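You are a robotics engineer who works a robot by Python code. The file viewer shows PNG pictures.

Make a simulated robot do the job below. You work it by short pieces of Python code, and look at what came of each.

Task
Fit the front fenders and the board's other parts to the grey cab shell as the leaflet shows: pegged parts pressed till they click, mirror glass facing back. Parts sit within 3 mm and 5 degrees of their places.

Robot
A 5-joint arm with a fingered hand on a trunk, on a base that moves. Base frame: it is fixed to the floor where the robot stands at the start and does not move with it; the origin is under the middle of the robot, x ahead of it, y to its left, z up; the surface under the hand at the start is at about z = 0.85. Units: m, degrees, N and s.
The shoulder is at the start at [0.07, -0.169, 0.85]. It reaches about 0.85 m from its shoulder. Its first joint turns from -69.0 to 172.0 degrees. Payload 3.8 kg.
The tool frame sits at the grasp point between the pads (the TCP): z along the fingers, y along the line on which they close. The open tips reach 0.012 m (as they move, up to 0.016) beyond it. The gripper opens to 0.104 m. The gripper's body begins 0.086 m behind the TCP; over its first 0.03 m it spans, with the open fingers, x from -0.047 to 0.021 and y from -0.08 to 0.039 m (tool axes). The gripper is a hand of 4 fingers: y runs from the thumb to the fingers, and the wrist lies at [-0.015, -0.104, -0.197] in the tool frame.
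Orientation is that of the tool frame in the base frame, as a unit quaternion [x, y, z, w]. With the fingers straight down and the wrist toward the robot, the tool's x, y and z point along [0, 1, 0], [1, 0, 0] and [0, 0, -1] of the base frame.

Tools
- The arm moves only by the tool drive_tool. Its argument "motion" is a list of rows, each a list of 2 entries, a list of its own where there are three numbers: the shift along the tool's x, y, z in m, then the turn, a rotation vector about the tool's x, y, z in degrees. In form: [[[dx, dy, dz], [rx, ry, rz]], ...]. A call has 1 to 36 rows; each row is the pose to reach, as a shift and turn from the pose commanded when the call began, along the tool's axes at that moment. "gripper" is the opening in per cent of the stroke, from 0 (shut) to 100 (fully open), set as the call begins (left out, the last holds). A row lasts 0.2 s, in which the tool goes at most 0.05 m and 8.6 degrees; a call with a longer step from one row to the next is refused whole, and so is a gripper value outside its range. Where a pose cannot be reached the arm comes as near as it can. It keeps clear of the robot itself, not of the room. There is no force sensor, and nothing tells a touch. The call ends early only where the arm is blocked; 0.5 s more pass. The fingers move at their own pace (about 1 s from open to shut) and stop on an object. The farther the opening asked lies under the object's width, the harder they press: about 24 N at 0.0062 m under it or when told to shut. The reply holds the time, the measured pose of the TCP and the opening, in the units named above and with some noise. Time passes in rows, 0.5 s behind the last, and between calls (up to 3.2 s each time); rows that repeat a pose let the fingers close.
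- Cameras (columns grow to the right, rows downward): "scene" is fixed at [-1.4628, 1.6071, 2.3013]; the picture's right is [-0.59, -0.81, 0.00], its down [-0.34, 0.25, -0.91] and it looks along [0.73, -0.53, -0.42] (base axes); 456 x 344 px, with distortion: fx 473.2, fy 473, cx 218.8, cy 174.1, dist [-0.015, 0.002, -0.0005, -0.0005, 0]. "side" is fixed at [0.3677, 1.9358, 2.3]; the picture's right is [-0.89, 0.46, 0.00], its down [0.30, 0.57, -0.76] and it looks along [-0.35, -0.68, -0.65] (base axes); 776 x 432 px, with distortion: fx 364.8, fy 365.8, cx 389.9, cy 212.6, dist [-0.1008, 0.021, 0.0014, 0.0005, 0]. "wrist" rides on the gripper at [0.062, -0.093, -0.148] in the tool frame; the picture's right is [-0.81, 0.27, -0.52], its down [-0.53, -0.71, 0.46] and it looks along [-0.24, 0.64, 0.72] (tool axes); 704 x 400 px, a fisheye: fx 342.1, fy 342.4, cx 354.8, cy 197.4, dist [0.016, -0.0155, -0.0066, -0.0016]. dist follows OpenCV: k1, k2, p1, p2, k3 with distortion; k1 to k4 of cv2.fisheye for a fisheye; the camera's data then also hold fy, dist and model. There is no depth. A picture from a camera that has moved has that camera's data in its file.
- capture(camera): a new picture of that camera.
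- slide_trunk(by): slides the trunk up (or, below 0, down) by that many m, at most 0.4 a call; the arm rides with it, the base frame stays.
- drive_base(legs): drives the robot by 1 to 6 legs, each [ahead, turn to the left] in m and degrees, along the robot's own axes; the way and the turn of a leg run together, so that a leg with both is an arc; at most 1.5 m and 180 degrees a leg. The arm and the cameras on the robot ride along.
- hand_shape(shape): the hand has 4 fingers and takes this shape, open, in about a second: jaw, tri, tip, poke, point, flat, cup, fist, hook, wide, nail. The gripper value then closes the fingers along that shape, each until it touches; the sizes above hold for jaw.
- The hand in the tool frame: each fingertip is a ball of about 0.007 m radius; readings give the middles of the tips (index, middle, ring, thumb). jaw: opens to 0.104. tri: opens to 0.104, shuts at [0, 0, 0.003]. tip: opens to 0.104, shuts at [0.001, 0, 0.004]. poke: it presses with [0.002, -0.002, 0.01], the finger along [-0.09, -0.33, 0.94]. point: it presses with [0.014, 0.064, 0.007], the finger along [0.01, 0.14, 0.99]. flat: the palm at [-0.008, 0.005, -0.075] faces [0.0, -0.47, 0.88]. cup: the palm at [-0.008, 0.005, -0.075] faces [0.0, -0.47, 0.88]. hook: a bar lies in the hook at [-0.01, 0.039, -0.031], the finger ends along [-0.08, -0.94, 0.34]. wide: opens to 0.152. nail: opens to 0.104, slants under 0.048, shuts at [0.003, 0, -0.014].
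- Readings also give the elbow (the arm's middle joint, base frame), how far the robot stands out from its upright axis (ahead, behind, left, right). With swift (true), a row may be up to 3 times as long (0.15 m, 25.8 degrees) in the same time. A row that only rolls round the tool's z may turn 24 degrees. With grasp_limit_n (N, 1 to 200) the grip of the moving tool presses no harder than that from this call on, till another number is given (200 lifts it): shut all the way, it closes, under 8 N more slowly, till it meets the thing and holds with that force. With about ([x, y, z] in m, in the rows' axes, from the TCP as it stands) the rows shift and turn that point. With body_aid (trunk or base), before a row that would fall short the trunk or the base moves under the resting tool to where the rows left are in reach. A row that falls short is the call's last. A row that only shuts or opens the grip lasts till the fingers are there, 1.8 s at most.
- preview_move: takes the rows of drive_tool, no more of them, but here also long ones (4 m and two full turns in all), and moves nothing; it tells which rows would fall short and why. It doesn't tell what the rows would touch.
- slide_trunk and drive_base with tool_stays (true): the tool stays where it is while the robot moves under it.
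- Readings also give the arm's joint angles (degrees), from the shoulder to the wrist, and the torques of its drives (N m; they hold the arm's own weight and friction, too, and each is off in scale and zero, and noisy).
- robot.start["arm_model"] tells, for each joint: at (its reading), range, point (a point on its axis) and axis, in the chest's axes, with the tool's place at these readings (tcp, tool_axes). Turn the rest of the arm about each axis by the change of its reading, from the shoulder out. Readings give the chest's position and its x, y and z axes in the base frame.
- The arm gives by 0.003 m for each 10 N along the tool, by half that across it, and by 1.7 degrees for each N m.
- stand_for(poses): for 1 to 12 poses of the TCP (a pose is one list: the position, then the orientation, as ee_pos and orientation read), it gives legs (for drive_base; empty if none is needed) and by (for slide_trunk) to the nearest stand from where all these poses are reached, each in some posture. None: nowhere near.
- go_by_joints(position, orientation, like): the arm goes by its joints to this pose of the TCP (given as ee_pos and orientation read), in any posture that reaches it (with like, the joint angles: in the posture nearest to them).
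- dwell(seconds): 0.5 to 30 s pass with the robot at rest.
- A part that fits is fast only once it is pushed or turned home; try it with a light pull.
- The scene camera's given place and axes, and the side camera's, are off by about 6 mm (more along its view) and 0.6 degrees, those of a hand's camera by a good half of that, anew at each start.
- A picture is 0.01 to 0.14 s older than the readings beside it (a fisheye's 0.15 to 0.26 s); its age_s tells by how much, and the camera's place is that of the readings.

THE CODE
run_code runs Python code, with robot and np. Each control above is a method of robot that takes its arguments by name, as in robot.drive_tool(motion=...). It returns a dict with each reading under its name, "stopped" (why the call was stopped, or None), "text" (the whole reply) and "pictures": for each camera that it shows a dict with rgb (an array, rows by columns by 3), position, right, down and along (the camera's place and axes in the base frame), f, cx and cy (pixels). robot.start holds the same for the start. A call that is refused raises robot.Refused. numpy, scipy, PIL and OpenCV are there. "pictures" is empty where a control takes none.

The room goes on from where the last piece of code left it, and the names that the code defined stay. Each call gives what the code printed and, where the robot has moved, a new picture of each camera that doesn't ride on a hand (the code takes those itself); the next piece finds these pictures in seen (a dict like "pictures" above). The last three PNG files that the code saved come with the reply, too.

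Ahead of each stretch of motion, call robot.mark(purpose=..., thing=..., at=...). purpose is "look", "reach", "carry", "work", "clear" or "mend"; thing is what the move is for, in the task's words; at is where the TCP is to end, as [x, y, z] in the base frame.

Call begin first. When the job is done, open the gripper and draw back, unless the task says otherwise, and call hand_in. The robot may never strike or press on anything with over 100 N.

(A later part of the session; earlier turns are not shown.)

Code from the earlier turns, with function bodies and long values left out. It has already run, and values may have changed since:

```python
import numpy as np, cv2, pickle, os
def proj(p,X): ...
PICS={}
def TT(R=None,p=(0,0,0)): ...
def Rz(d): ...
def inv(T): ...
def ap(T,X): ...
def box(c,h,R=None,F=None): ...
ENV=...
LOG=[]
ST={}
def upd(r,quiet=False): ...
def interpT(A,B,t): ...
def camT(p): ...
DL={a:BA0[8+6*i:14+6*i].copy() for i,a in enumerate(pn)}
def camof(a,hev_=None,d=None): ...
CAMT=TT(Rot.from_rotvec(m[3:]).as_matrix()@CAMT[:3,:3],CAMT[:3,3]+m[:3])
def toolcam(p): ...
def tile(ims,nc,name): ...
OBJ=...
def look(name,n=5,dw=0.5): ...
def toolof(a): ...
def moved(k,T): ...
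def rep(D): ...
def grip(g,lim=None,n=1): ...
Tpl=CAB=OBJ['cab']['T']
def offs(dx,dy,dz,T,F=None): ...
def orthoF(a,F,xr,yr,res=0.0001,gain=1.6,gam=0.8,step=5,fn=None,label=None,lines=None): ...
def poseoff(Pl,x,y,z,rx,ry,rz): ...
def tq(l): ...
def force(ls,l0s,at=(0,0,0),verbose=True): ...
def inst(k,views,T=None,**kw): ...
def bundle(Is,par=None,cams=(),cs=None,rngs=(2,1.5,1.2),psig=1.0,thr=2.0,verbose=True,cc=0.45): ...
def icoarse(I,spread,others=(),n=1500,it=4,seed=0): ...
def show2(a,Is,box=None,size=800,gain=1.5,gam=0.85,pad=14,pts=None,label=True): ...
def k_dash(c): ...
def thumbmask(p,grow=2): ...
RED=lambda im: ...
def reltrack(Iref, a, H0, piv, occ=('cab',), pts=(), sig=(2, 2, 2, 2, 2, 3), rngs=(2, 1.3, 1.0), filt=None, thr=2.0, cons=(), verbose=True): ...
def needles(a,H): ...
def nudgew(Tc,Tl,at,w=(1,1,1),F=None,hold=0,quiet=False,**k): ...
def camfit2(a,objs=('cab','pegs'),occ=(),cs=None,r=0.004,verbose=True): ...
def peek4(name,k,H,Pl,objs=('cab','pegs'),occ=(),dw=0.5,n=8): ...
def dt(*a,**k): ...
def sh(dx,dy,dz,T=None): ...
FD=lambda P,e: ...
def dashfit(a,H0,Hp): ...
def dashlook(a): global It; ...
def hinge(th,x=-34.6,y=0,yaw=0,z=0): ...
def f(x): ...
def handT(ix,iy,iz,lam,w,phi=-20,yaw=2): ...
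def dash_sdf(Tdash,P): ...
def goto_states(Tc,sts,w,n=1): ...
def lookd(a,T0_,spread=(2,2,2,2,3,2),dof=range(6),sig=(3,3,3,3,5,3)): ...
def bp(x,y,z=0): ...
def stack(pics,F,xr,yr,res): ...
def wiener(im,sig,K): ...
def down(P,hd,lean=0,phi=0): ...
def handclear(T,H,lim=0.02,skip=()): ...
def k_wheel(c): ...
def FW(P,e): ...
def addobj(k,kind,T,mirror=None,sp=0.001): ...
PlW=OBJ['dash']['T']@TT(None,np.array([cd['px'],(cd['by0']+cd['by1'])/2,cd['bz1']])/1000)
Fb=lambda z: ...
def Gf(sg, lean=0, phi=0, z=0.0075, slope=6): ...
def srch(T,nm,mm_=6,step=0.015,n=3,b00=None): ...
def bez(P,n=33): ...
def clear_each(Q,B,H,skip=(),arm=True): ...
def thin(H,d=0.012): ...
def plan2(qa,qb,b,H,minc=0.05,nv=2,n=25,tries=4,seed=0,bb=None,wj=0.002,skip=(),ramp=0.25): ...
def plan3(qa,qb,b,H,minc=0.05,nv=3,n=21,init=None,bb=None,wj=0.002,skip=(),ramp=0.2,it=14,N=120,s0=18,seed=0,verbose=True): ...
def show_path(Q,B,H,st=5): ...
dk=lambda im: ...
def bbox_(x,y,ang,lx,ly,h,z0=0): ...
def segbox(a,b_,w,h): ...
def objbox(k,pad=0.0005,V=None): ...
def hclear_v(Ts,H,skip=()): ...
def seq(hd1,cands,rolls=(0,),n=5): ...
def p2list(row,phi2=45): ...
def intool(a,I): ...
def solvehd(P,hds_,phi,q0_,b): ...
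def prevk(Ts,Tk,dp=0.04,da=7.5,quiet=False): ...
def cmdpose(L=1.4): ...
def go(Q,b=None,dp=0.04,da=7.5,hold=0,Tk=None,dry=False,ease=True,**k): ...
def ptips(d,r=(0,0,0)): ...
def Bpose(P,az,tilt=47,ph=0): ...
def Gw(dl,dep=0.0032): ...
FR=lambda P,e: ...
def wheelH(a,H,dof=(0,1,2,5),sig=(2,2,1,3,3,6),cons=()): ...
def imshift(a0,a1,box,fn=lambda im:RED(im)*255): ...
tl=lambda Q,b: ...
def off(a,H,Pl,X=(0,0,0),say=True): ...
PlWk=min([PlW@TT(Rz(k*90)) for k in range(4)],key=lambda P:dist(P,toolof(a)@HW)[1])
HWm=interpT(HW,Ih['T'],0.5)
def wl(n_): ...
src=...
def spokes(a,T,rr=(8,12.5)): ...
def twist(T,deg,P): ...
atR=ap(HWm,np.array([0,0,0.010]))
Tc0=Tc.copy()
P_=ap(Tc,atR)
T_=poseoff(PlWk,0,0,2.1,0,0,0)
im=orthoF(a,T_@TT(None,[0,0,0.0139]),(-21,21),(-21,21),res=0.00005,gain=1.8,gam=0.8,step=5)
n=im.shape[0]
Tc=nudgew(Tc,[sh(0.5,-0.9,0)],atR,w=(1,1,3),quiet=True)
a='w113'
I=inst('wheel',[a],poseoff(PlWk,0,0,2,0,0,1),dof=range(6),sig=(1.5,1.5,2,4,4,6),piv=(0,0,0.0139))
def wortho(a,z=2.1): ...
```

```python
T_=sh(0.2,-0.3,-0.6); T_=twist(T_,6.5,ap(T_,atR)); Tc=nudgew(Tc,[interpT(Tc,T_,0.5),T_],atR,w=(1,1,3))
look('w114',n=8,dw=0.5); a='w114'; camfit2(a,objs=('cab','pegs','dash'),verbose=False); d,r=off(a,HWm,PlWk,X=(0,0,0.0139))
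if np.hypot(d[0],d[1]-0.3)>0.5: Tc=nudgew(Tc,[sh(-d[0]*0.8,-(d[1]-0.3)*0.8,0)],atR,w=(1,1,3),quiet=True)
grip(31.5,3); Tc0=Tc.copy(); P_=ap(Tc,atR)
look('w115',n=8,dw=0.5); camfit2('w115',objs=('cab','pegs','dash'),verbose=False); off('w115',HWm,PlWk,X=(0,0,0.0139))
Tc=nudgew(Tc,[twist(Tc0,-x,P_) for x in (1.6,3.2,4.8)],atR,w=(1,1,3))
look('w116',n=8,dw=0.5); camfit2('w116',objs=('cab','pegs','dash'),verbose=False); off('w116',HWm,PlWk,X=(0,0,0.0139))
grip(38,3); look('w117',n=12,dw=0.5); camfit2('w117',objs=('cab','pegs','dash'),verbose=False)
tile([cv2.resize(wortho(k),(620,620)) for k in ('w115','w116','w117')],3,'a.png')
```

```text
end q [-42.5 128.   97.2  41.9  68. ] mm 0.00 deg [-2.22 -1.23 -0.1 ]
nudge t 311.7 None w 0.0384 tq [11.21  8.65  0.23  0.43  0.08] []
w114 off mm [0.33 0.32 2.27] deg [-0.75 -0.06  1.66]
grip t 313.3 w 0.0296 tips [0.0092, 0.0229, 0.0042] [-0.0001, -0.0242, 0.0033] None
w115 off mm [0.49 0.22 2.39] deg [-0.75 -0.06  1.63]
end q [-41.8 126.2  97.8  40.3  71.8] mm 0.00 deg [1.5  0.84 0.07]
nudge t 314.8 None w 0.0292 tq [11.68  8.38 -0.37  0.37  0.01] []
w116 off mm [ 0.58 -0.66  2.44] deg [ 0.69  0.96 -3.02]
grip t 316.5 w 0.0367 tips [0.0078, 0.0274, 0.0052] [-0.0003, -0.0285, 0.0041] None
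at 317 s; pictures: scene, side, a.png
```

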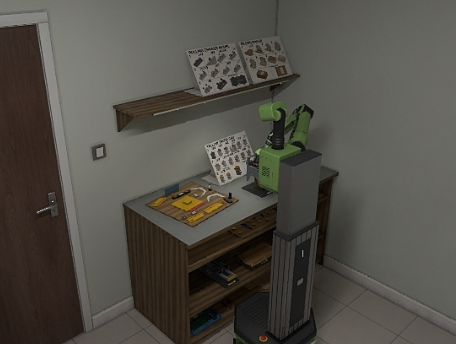

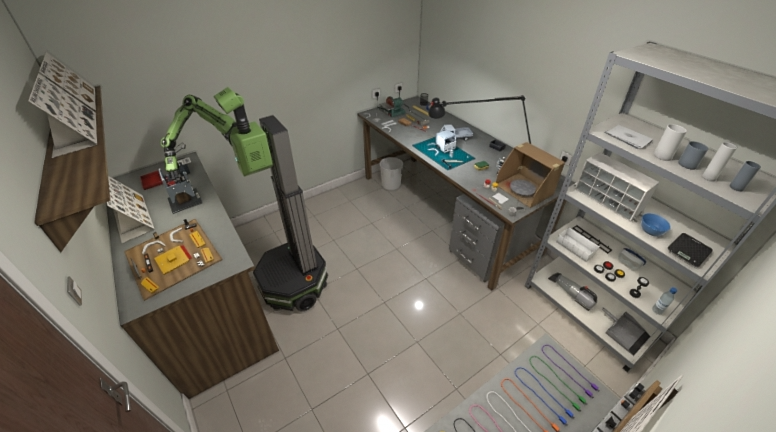

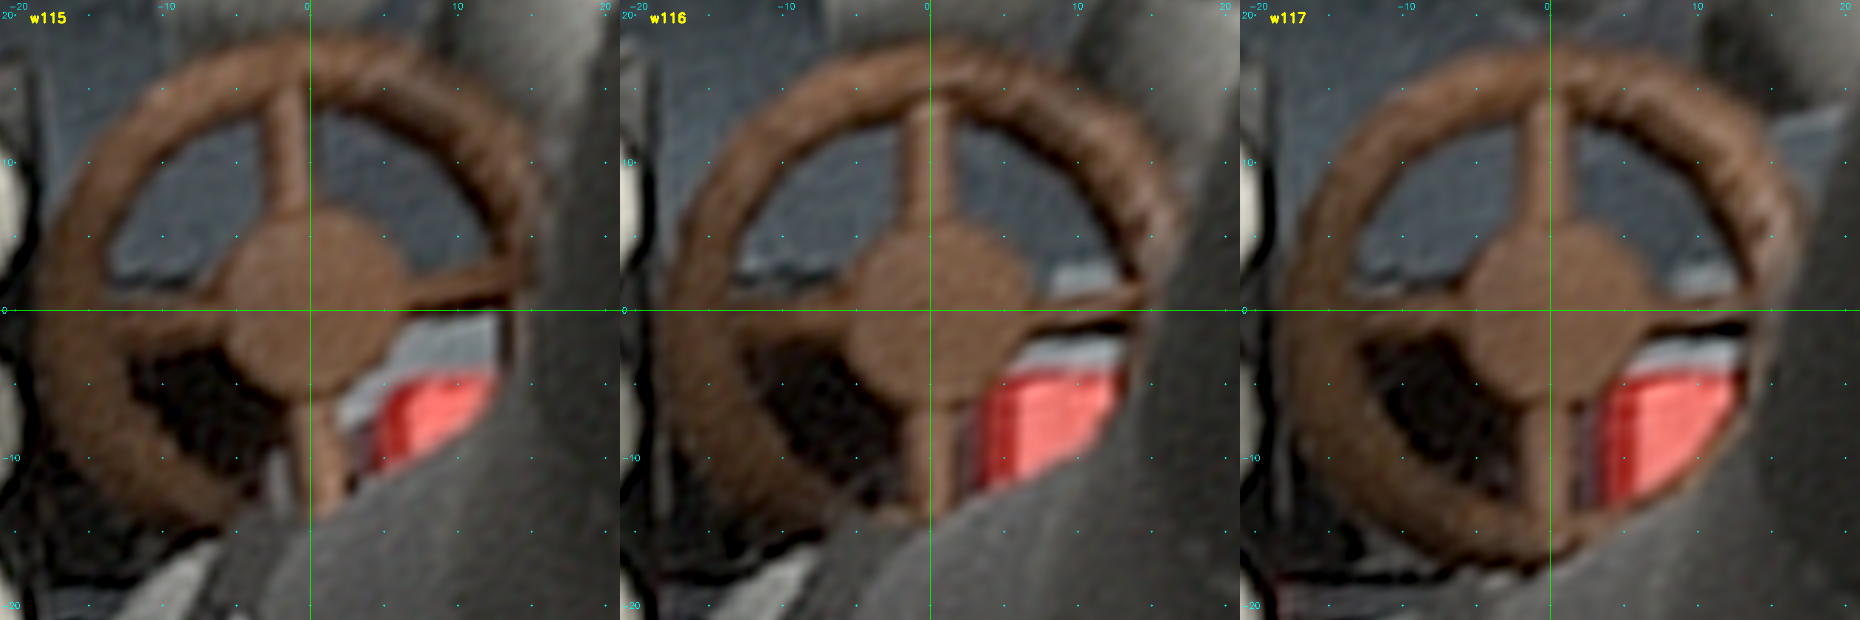

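```python
Tc=nudgew(Tc,[sh(0,0,z) for z in (3,8,15,22)],atR,w=(1,1,0.3),quiet=True)
upd(robot.hand_shape(shape='poke')); print(ST['r']['fingertips'])
look('w118',n=12,dw=0.5); a='w118'; camfit2(a,objs=('cab','pegs','dash'))
I=inst('wheel',[a],poseoff(PlWk,0,0,2,0,0,1),dof=(2,5),sig=(1.5,1.5,2,4,4,6),piv=(0,0,0.0139)); bundle([I]); off(a,inv(toolof(a))@I['T'],PlWk)
print((ap(inv(CAB)@toolof(a),np.array(ST['r']['fingertips']))*1000).round(1))
tile([show2(a,[I],box=(250,150,450,350),size=900)],1,'a.png')
```

```text
t 319.9 stop None tcp [0.7096, -0.2522, 1.0621] q [-40.4 127.8  95.4  47.   70.7] b [0.2149 0.0117 7.2096 1.2966] w 0.0001 tq [11.88  9.11 -0.66  0.36  0.05]
[[0.0028, 0.0064, 0.0056], [-0.0087, -0.0029, -0.0416], [-0.0246, -0.0068, -0.0507], [0.0111, 0.0011, -0.038]]
cam w118 coarse 0.42 [ 3.6  1.7  4.6  0.2 -2.7 -3.6] [156, 90, 40]
  wheel  w118:105/0.42 moved [ 0.   0.  -1.1] [ 0.    0.   -0.65] sd [ 0.29 13.21]
w118 off mm [0.  0.  0.9] deg [-0.   -0.    0.35]
[[-17.6  34.1  83.4]
 [ -8.5  24.5 131.7]
 [  6.8  16.5 140.5]
 [-21.6  29.8 126.2]]
at 320 s; pictures: scene, side, a.png
```

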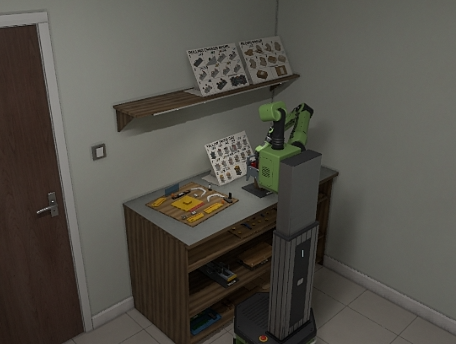

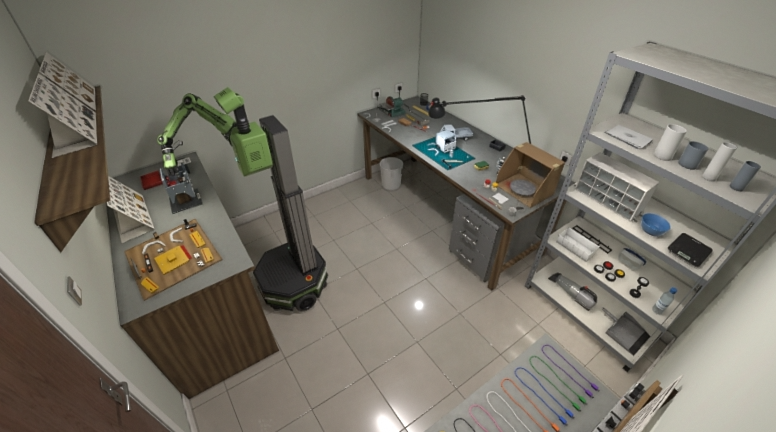

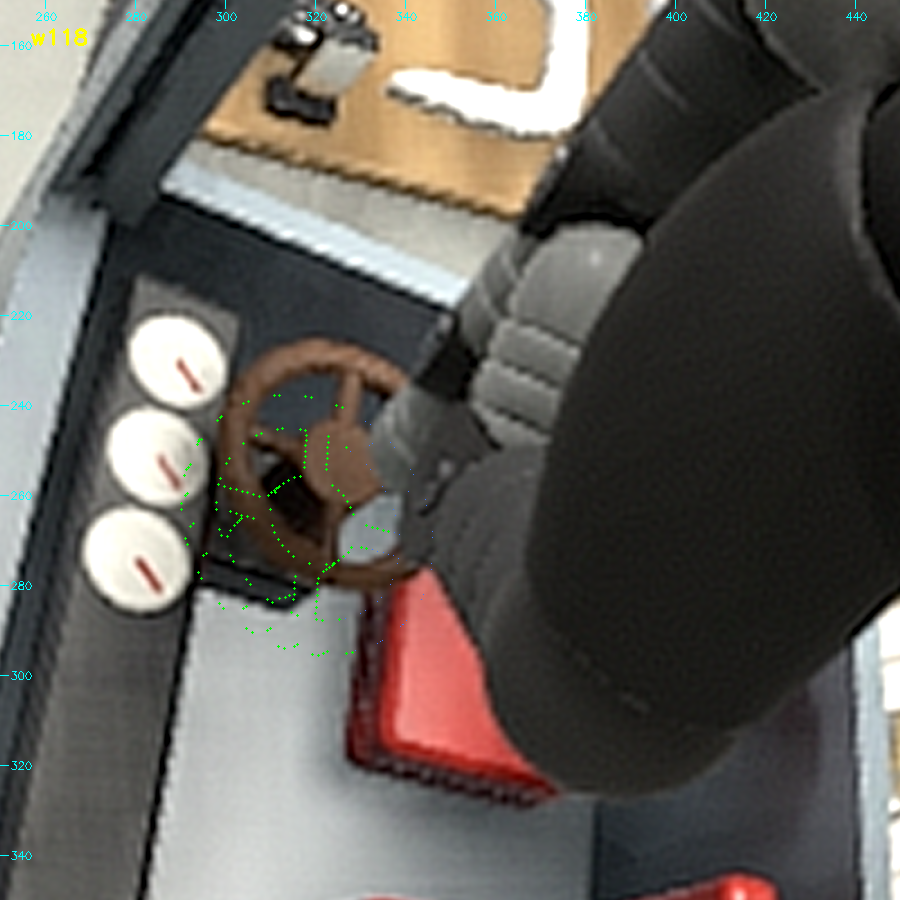

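```python
a='w118'; DL[a]=DL['w117'].copy(); print(DL[a]*1000,PICS[a]['age_s'],[ (l['t'],l['ee_pos']) for l in LOG[-4:]])
tile([show2(a,[inst('cab',[a]),inst('dash',[a])],box=(150,50,500,400),size=1000)],1,'a.png')
```

```text
[-1.6675  0.4906  0.2604  1.9136  1.2438  0.8918] 0.218 [(317.1, [0.7094, -0.2541, 1.0394]), (318.3, [0.7097, -0.2526, 1.0622]), (319.9, [0.7096, -0.2522, 1.0621]), (320.4, [0.7097, -0.2526, 1.0621])]
at 320 s; pictures: a.png
```

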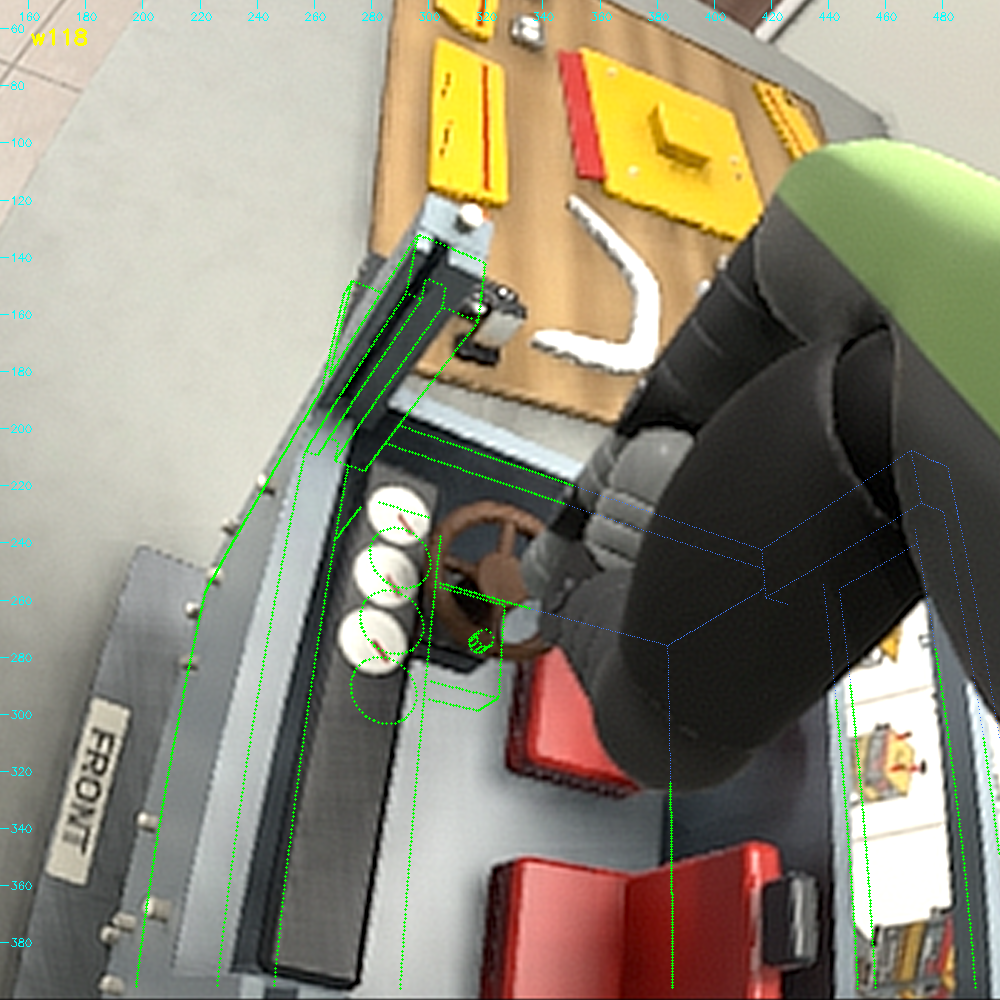

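```python
a='w118'; tile([show2(k,[inst('roof',[k]),inst('panel',[k]),inst('grille',[k])],box=(250,20,450,220),size=900) for k in ('w117','w118')],2,'a.png')
for k in ('w117','w118'): print(k,PICS[k]['position'],PICS[k]['along'],(camT(PICS[k])@inv(CAMT))[:3,3].round(4))
print(LOG[-2]['text'])
```

```text
w117 [ 0.6305 -0.3382  1.1839] [ 0.3752  0.6055 -0.7018] [ 0.7109 -0.2554  1.0404]
w118 [ 0.6378 -0.3456  1.2057] [ 0.3186  0.6464 -0.6933] [ 0.7097 -0.254   1.063 ]
t: 319.9
ee_pos: [0.7096, -0.2522, 1.0621]
orientation: [0.065, 0.997, 0.027, -0.007]
gripper_width: 0.0001
shape: poke
fingertips: [[0.0028, 0.0064, 0.0056], [-0.0087, -0.0029, -0.0416], [-0.0246, -0.0068, -0.0507], [0.0111, 0.0011, -0.038]]
joint angles: [-40.4, 127.8, 0.0, 95.4, 0.0, 47.0, 70.7]
joint torques: [11.88, 9.11, -0.46, -0.66, -0.08, 0.36, 0.05]
elbow: [0.4945, -0.3933, 1.4361]
trunk travel left (down, up): [-0.748, 0.192]
robot x, y, heading: [0.2151, 0.0078, 7.2]
stands out: [0.509, 0.272, 0.309, 0.516]
chest position: [0.2149, 0.0117, 1.2966]
chest axes: [[0.9921, 0.1255, 0.0], [-0.1255, 0.9921, -0.0002], [0.0, 0.0002, 1.0]]
at 320 s; pictures: a.png
```

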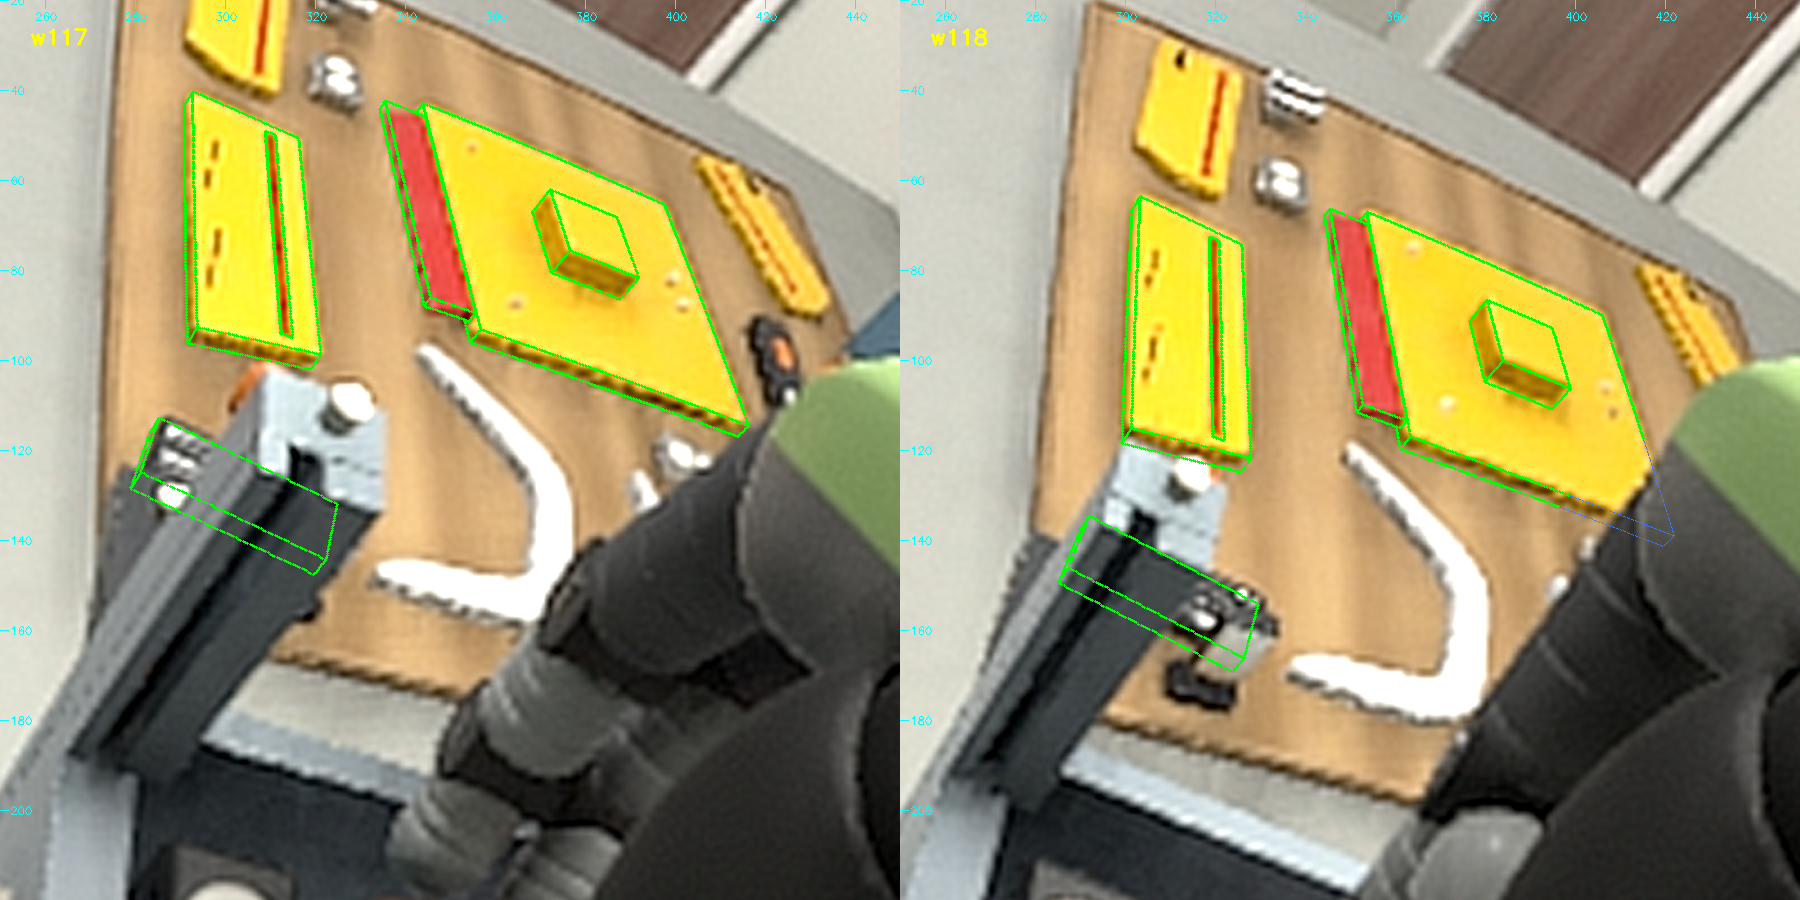

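```python
a='w118'; p=PICS[a]; m=p['mask'].copy(); cv2.fillPoly(m,[np.array([(330,245),(345,222),(375,185),(420,120),(430,330),(375,332),(355,310),(340,270)],np.int32)],0); p['mask']=m
for k in ('w117','w118'):
    keep=DL[k].copy(); bundle([inst(j,[k]) for j in ('roof','panel','doorR')],cams=[k],cs=[.001]*3+[.003]*3,verbose=False); print(k,(keep*1000).round(1),(DL[k]*1000).round(1))
    I=inst('cab',[k],dof=range(6),sig=(15,15,5,3,3,8),sp=0.002); icoarse(I,(6,6,1,0.5,0.5,3) if k=='w118' else (1,1,1,0.3,0.3,0.5),n=4000,it=6); bundle([I],rngs=(3,2,1.5,1.2)); print('   cab change',*rep(inv(CAB)@I['T']))
    if k=='w117': DL[k]=keep; I117=I
I118=I; tile([show2(a,[I],box=(150,50,500,400),size=1000)],1,'a.png')
for l in LOG[-6:]: print(l['t'],tq(l))
```

```text
w117 [-1.7  0.5  0.3  1.9  1.2  0.9] [-0.4 -0.8  0.2  0.3  0.  -0.2]
  cab  w117:643/0.21 moved [0.44 0.49 1.26] [-0.17  0.09 -0.05] sd [0.07 0.13 0.1  2.02 0.71 1.12]
   cab change [0.44 0.49 1.26] [-0.17  0.09 -0.05]
w118 [-1.7  0.5  0.3  1.9  1.2  0.9] [-0.2 -0.5  0.3 -1.5  0.2 -0.8]
  cab  w118:725/0.22 moved [-3.71  6.44  1.92] [-0.05  0.11 -3.61] sd [0.06 0.13 0.08 1.31 0.71 0.79]
   cab change [-3.71  6.44  1.92] [-0.05  0.11 -3.61]
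315.3 [11.06  8.84 -0.05  0.39  0.07]
316.5 [11.5   8.44 -0.21  0.5   0.09]
317.1 [11.05  8.6   0.02  0.45  0.07]
318.3 [11.1   8.31 -0.4   0.59  0.03]
319.9 [11.88  9.11 -0.66  0.36  0.05]
320.4 [11.03  8.69 -0.19  0.39  0.1 ]
at 320 s; pictures: a.png
```

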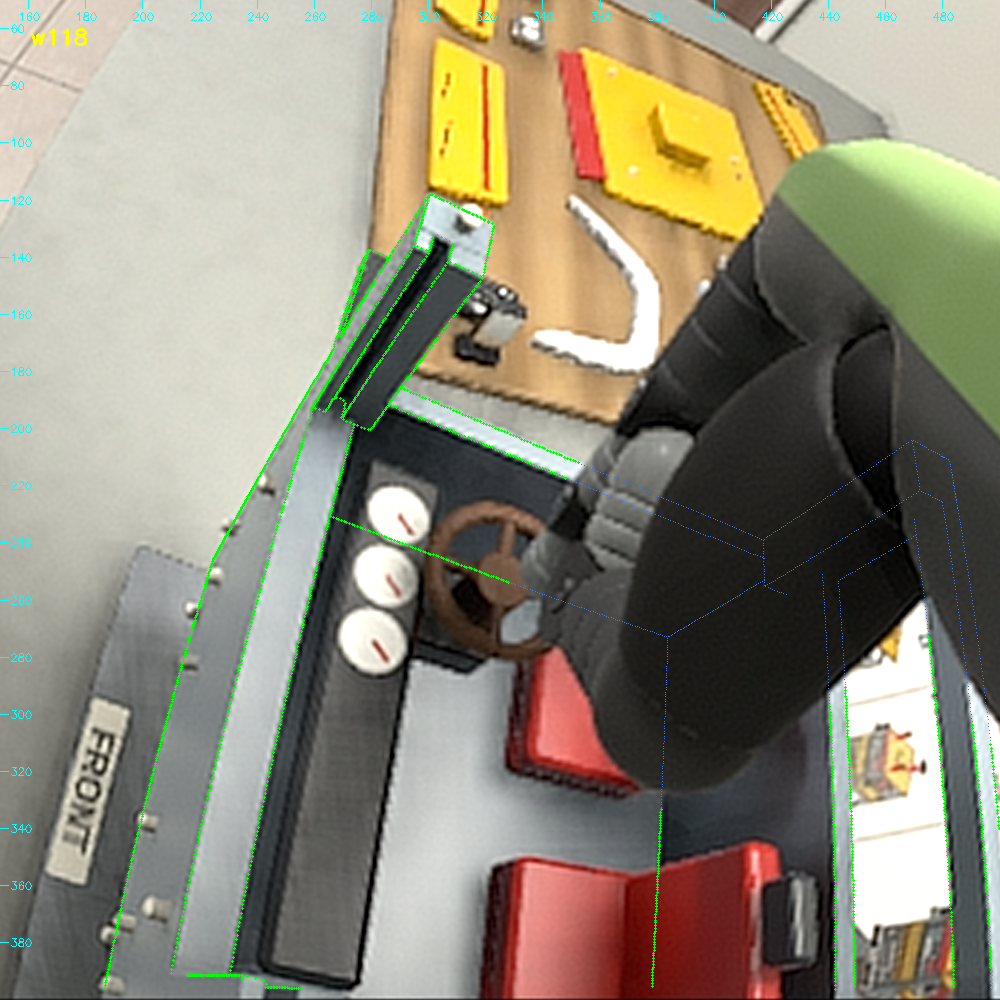

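```python
src='''
ONCAB=['cab','pegs','dash','seatA','seatB']; PLACE={}
def shiftcab(dx,dy,yaw,pics=()):
    D=CAB@TT(Rz(yaw),[dx/1000,dy/1000,0])@inv(CAB); C2=D@CAB
    for k in ONCAB:
        moved(k,D@OBJ[k]['T'])
        for a in pics: PICS[a]['scene'][k]=(OBJ[k]['ver'],OBJ[k]['T'].copy())
    for k in ENV:
        if k.startswith(('c_','seat','dash','a_')): ENV[k]=(ENV[k][0]@inv(D),ENV[k][1])
    CAB[:]=C2; return D
'''
print(CAB is OBJ['cab']['T'], np.abs(CAB-OBJ['cab']['T']).max(), np.abs(CAB-OBJ['pegs']['T']).max())
CAB=CAB.copy(); CAB0=CAB.copy(); open('lib17.py','a').write(src); exec(src)
D=shiftcab(-4.15,5.95,-3.56,pics=['w118']); PlW=D@PlW; PlWk=D@PlWk
a='w118'; keepm=PICS[a]['mask'].copy(); camfit2(a,objs=('cab','pegs','dash'))
I=inst('wheel',[a],poseoff(PlWk,0,0,2,0,0,1),dof=(2,5),sig=(1.5,1.5,2,4,4,6),piv=(0,0,0.0139)); bundle([I]); off(a,inv(toolof(a))@I['T'],PlWk)
print((ap(inv(CAB)@toolof(a),np.array(ST['r']['fingertips']))*1000).round(1))
tile([show2(a,[I,inst('dash',[a]),inst('seatA',[a]),inst('seatB',[a])],box=(240,190,450,400),size=1000)],1,'a.png')
```

```text
True 0.0 0.0
cam w118 coarse 0.71 [-2.1  1.5  0.9  2.   1.8 -2.7] [571, 211, 125]
  wheel  w118:155/0.40 moved [ 0.    0.   -0.16] [0.   0.   0.02] sd [ 0.19 13.89]
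w118 off mm [-0.   -0.    1.84] deg [0.   0.   1.02]
[[-20.9  25.1  83.7]
 [-11.4  15.9 131.9]
 [  4.4   8.8 140.8]
 [-24.7  20.4 126.4]]
at 320 s; pictures: a.png
```

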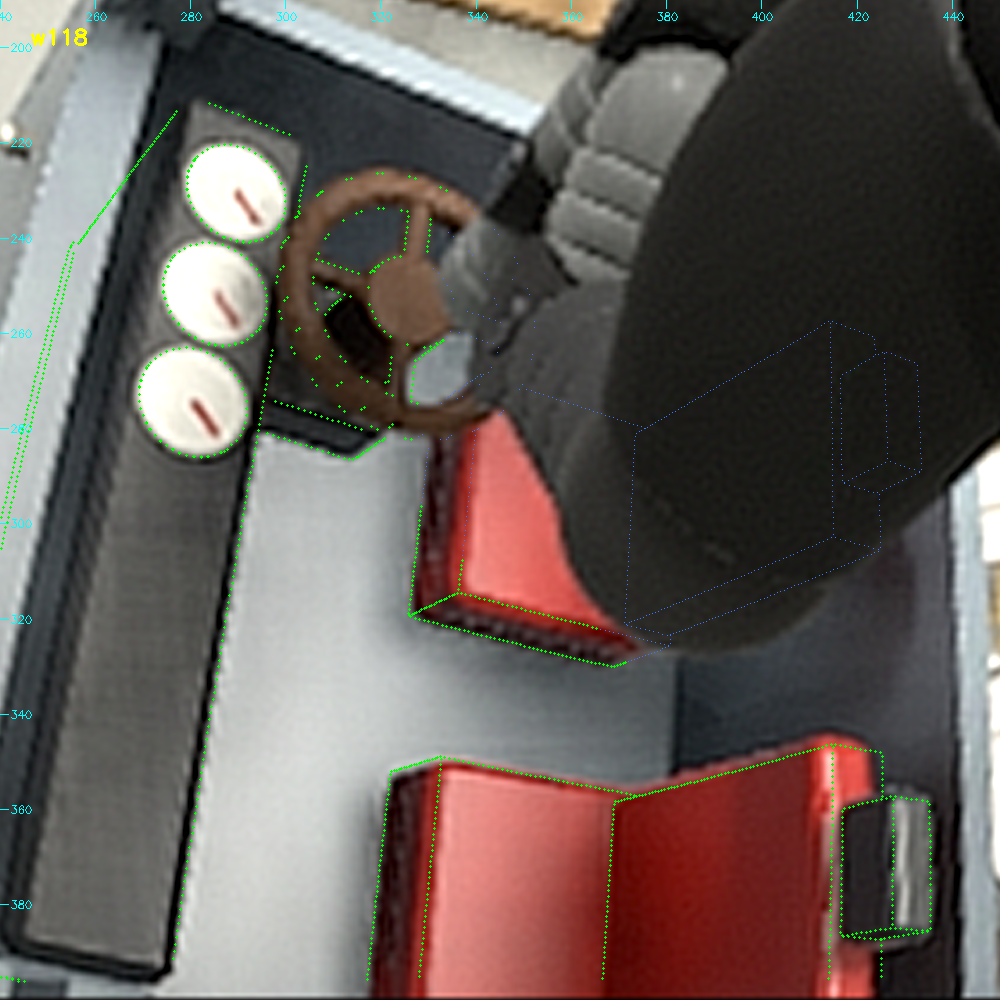

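```python
tp=np.array(ST['r']['fingertips'][0]); print(proj(toolcam(PICS['w118']),tp))
def pokelook(n_,dw=0.5):
    look(n_,n=8,dw=dw); PICS[n_]['mask']=keepm; camfit2(n_,objs=('cab','pegs','dash'),verbose=False); t=ap(inv(CAB)@toolof(n_),np.array(ST['r']['fingertips'][0]))*1000
    I=inst('wheel',[n_],poseoff(PlWk,0,0,1,0,0,1),dof=(2,5),sig=(1.5,1.5,2,4,4,6),piv=(0,0,0.0139)); icoarse(I,(0,0,1,0,0,1),n=200); bundle([I],verbose=False); print('tip',t.round(1),ST['r']['fingertips'][0],end=' '); off(n_,inv(toolof(n_))@I['T'],PlWk); return t,I
ST['bb']=ST['b'].copy(); Tc=cmdpose(); t0=np.array([-20.9,25.1,83.7]); d=np.array([-21.45,32.0,70.5])-t0
robot.mark(purpose='work',thing='steering wheel',at=[float(x) for x in sh(*d)[:3,3].round(3)])
Tc=nudgew(Tc,[sh(d[0]*0.6,d[1]*0.6,d[2]*0.3),sh(d[0],d[1],d[2]*0.7),sh(*d)],tp,w=(1,1,0.3)); t,I=pokelook('w119'); base_=LOG[-2:]
tile([show2('w119',[I],box=(290,200,390,300),size=800)],1,'a.png')
```

```text
[[344.0235 249.7469]]
end q [-40.6 127.1  98.6  40.6  72.6] mm 0.00 deg [-0.74 -0.51 -4.08]
nudge t 321.5 None w 0.0001 tq [10.07  7.86 -0.14  0.38  0.01] []
tip [-20.9  33.   70.5] [0.0014, 0.0003, 0.0025] w119 off mm [-0.   0.   3.1] deg [ 0.    0.   -0.19]
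at 323 s; pictures: scene, side, a.png
```

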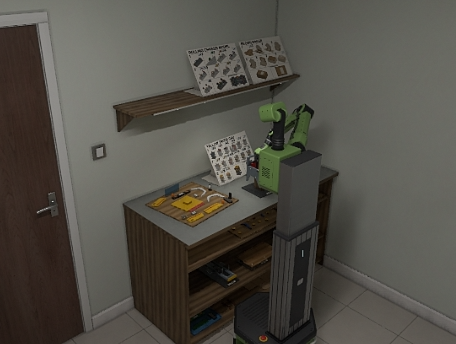

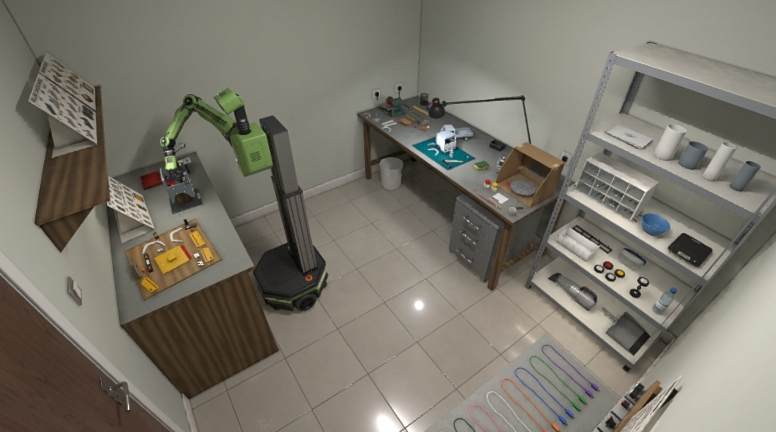

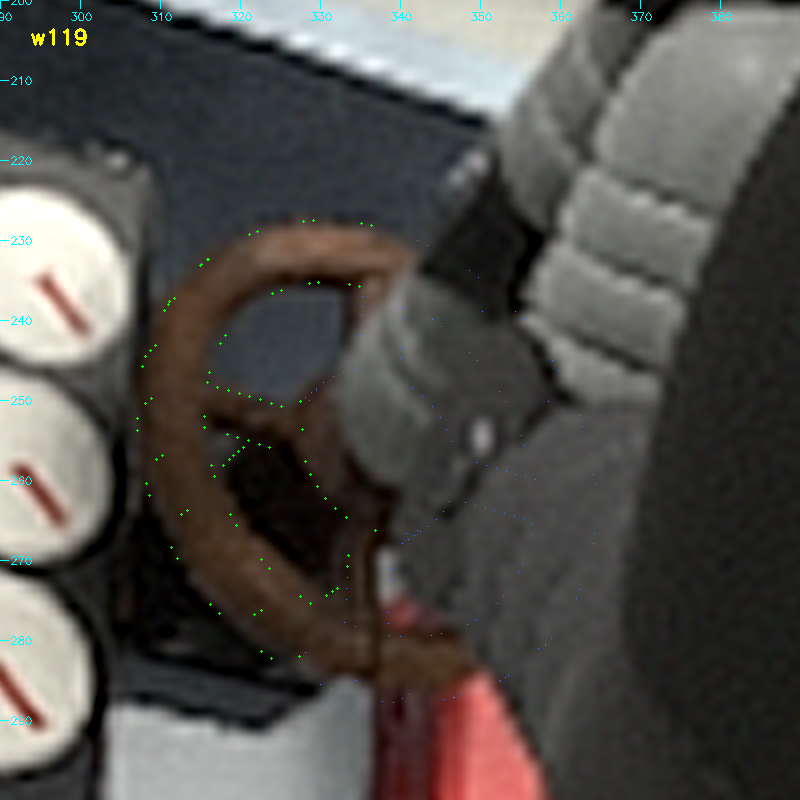

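```python
Tp0=sh(-0.3,-0.7,0); Tc=nudgew(Tc,[offs(0,0,-z/1000,Tp0) for z in (1.5,3.5,5.5,7)],tp,w=(1,1,0.3)); t,I=pokelook('w120'); force(LOG[-2:],base_,at=tp)
print(imshift('w119','w120',(290,222,306,290),fn=lambda im:im.mean(2)),imshift('w119','w120',(308,226,330,280)))
tile([show2('w120',[I],box=(290,200,390,300),size=800)],1,'a.png')
```

```text
end q [-41.2 126.5  99.2  38.6  72.9] mm 0.00 deg [-0.25 -0.16 -1.36]
nudge t 323.7 None w 0.0001 tq [ 5.54  6.35  0.9  -0.66 -0.17] []
tip [-22.2  31.9  68.9] [0.0021, -0.0017, 0.003] w120 off mm [-0.    0.    1.01] deg [ 0.   -0.    6.78]
t 324.2 hand pushes (cab axes) [  0.9  -0.4 -13.8] res [ 0.08 -0.35  0.01 -0.06  0.05]
(array([0.6, 0.6]), 0.99) (array([-1.4,  1.3]), 0.95)
at 324 s; pictures: scene, side, a.png
```

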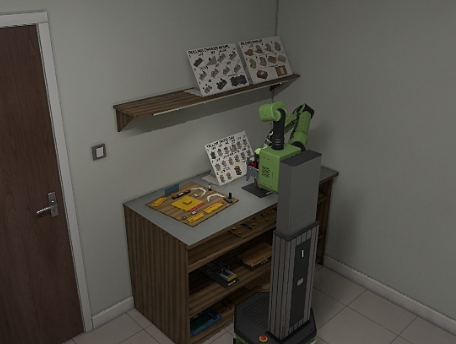

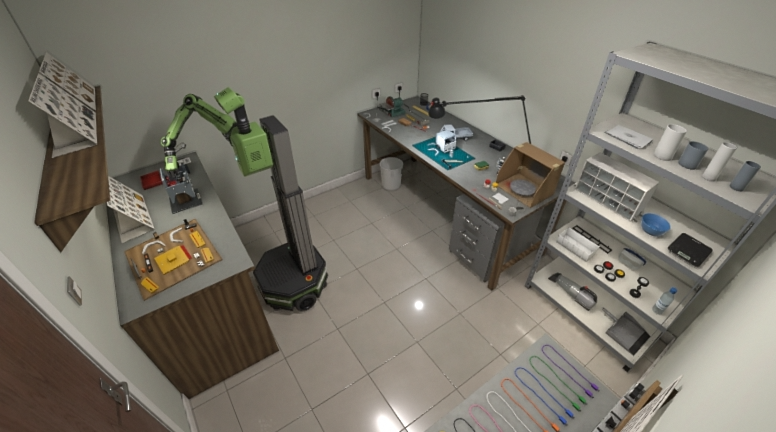

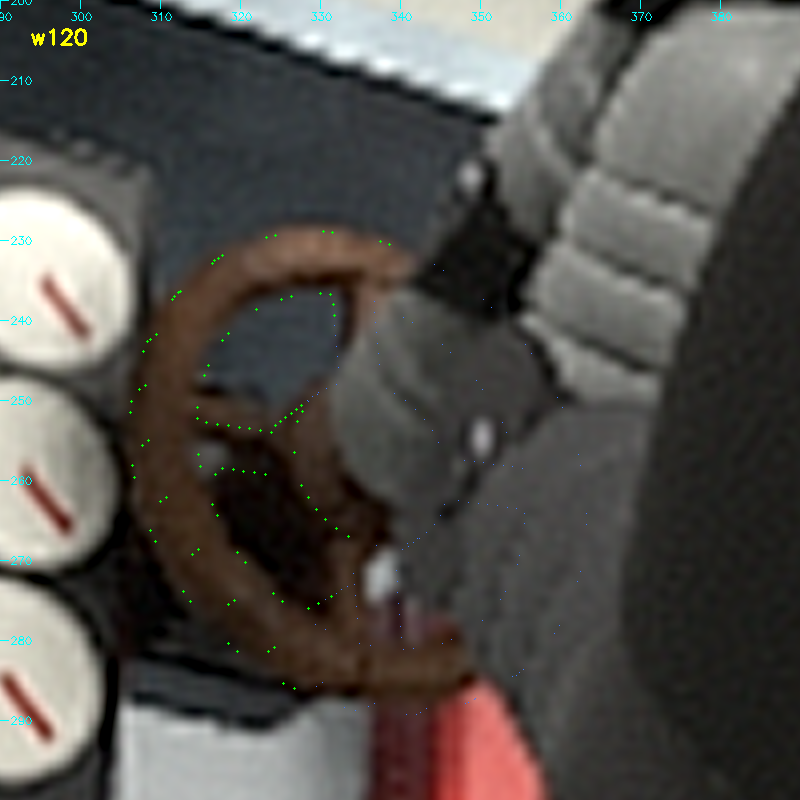

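```python
Tc=nudgew(Tc,[offs(0.0004,0,-z/1000,Tp0) for z in (9,11)],tp,w=(1,1,0.3)); t,I=pokelook('w121'); force(LOG[-2:],base_,at=tp)
print(imshift('w119','w121',(290,222,306,290),fn=lambda im:im.mean(2)),imshift('w119','w121',(308,226,330,280)))
Tc=nudgew(Tc,[offs(0,0,z/1000,Tp0) for z in (-6,0,7,14)],tp,w=(1,1,0.3)); t,I=pokelook('w122')
I=inst('wheel',['w122'],poseoff(PlWk,0,0,0.5,0,0,1),dof=(2,5),sig=(1.5,1.5,2,4,4,2),piv=(0,0,0.0139)); bundle([I]); off('w122',inv(toolof('w122'))@I['T'],PlWk)
tile([wortho('w118',0),wortho('w122',0)],2,'a.png')
```

```text
end q [-41.4 126.2  99.8  36.9  73.4] mm 0.00 deg [-0.48 -0.3  -2.59]
nudge t 325.1 None w 0.0001 tq [ 1.48  6.47  1.3  -0.86 -0.28] []
tip [-23.1  33.6  69.4] [0.0038, -0.002, 0.0023] w121 off mm [-0.    0.    0.74] deg [-0.    0.   -9.57]
t 325.6 hand pushes (cab axes) [  0.6  -1.  -22.9] res [-0.16  0.36 -0.09  0.01  0.01]
(array([-0.8,  3.3]), 0.96) (array([-3. ,  3.9]), 0.93)
end q [-39.8 128.   96.8  45.4  71.7] mm 0.00 deg [0.61 0.4  3.17]
nudge t 326.9 None w 0.0001 tq [11.64  9.13 -0.24  0.41  0.15] []
tip [-21.   33.3  82.9] [0.0018, 0.0014, 0.0033] w122 off mm [-0.    0.    0.34] deg [ 0.    0.   -4.32]
  wheel  w122:180/0.35 moved [ 0.    0.   -0.19] [ 0.    0.   -3.99] sd [ 0.17 11.86]
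w122 off mm [0.   0.   0.31] deg [-0.    0.   -2.99]
at 327 s; pictures: scene, side, a.png
```

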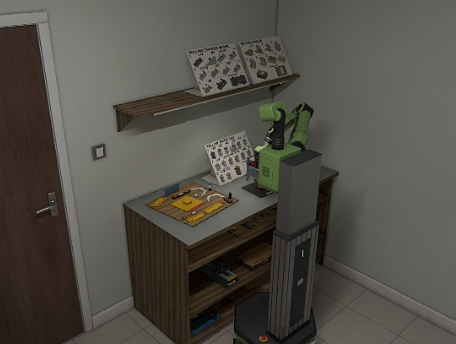

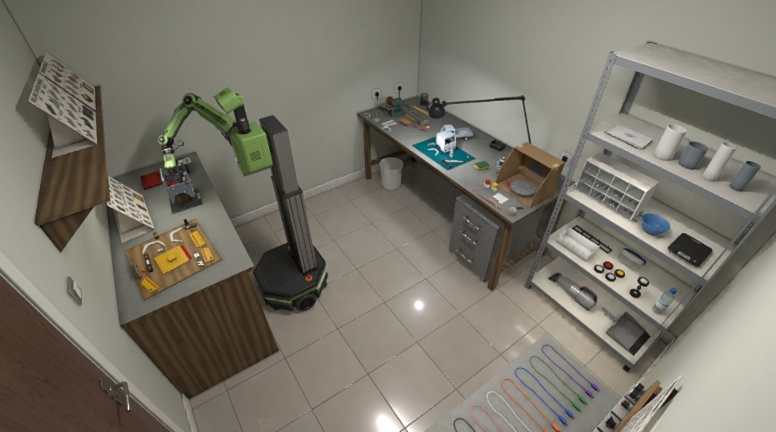

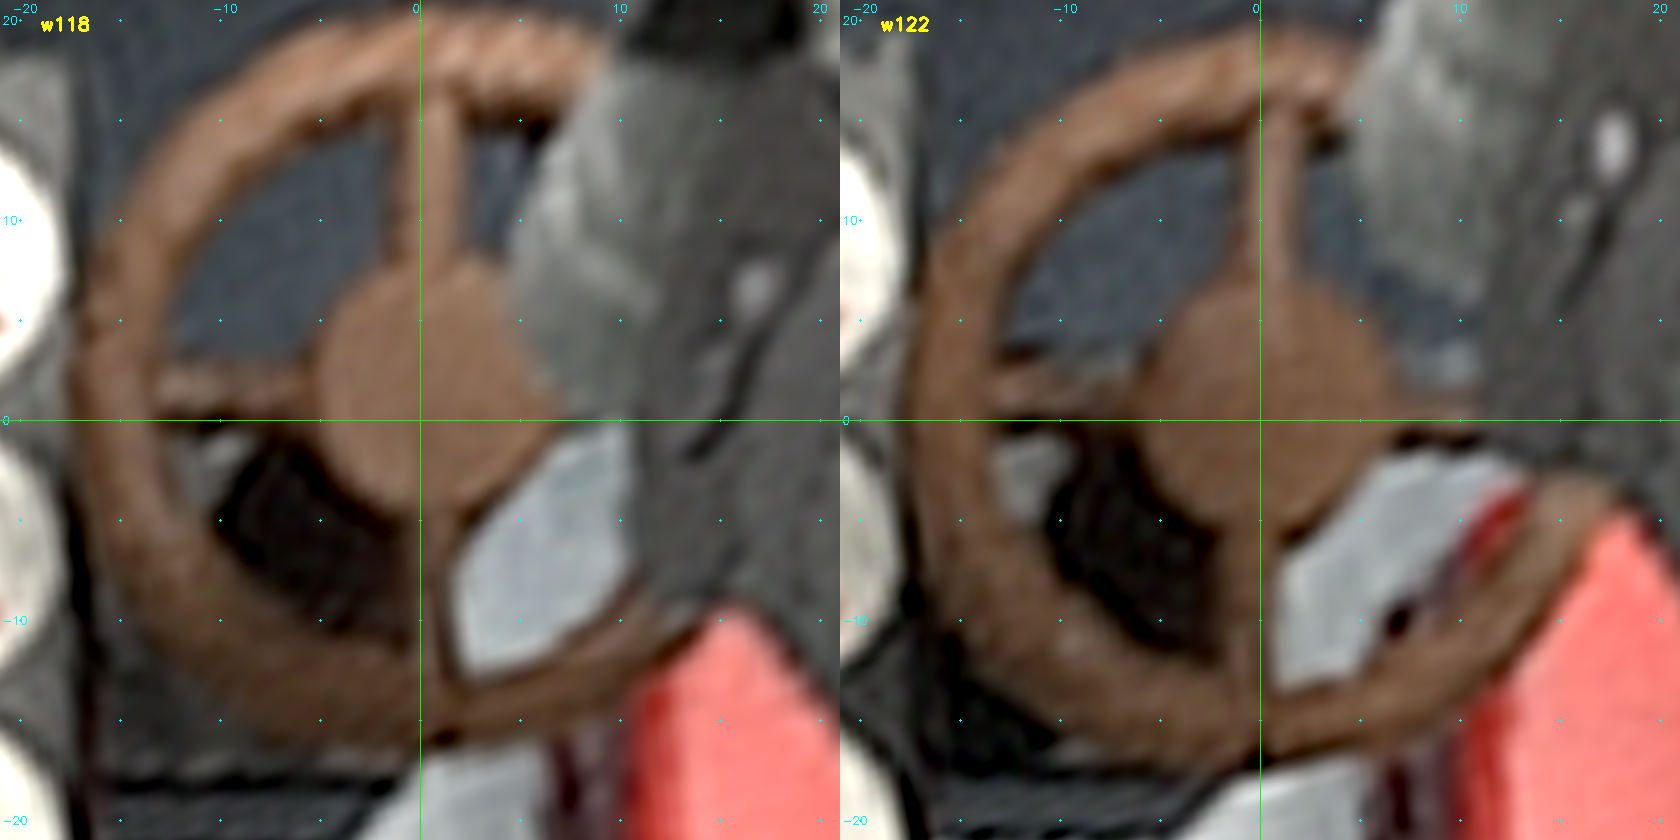

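```python
moved('wheel',I['T']); PICS['w122']['scene']['wheel']=(OBJ['wheel']['ver'],OBJ['wheel']['T'].copy()); ONCAB.append('wheel'); ENV['a_wheel']=box([0,0,0.008],[0.018,0.018,0.009],F=I['T'])
for a in ('w79','w82','w105','w76','w77'):
    try: camfit2(a,objs=('bumper','hl2') if a in('w79','w82','w76') else ('bumper','hl2','roof','panel','grille'))
    except Exception as e: print(a,e)
ims=[orthoF(a,Fb(10),(205,355),(25,140),res=0.00016,gain=1.0,gam=1.1,step=10) for a in ['w78','w79','w70','w76']]
tile(ims,2,'a.png')
```

```text
cam w79 coarse 0.74 [-1.3 -1.7  2.7  0.   0.1 -0.1] [52, 0]
cam w82 coarse 0.71 [-0.5 -0.9  3.3 -0.3 -0.2 -0.2] [51, 0]
cam w105 coarse 0.81 [ 1.2 -0.9  0.2  0.4 -0.9  1.5] [184, 54, 310, 440, 111]
cam w76 coarse 0.77 [ 0.6 -1.2 -1.4 -1.2 -1.  -1.3] [179, 17]
cam w77 coarse 0.83 [ 0.9 -1.  -0.1  1.4  0.3  0. ] [204, 52, 235, 385, 105]
at 327 s; pictures: a.png
```

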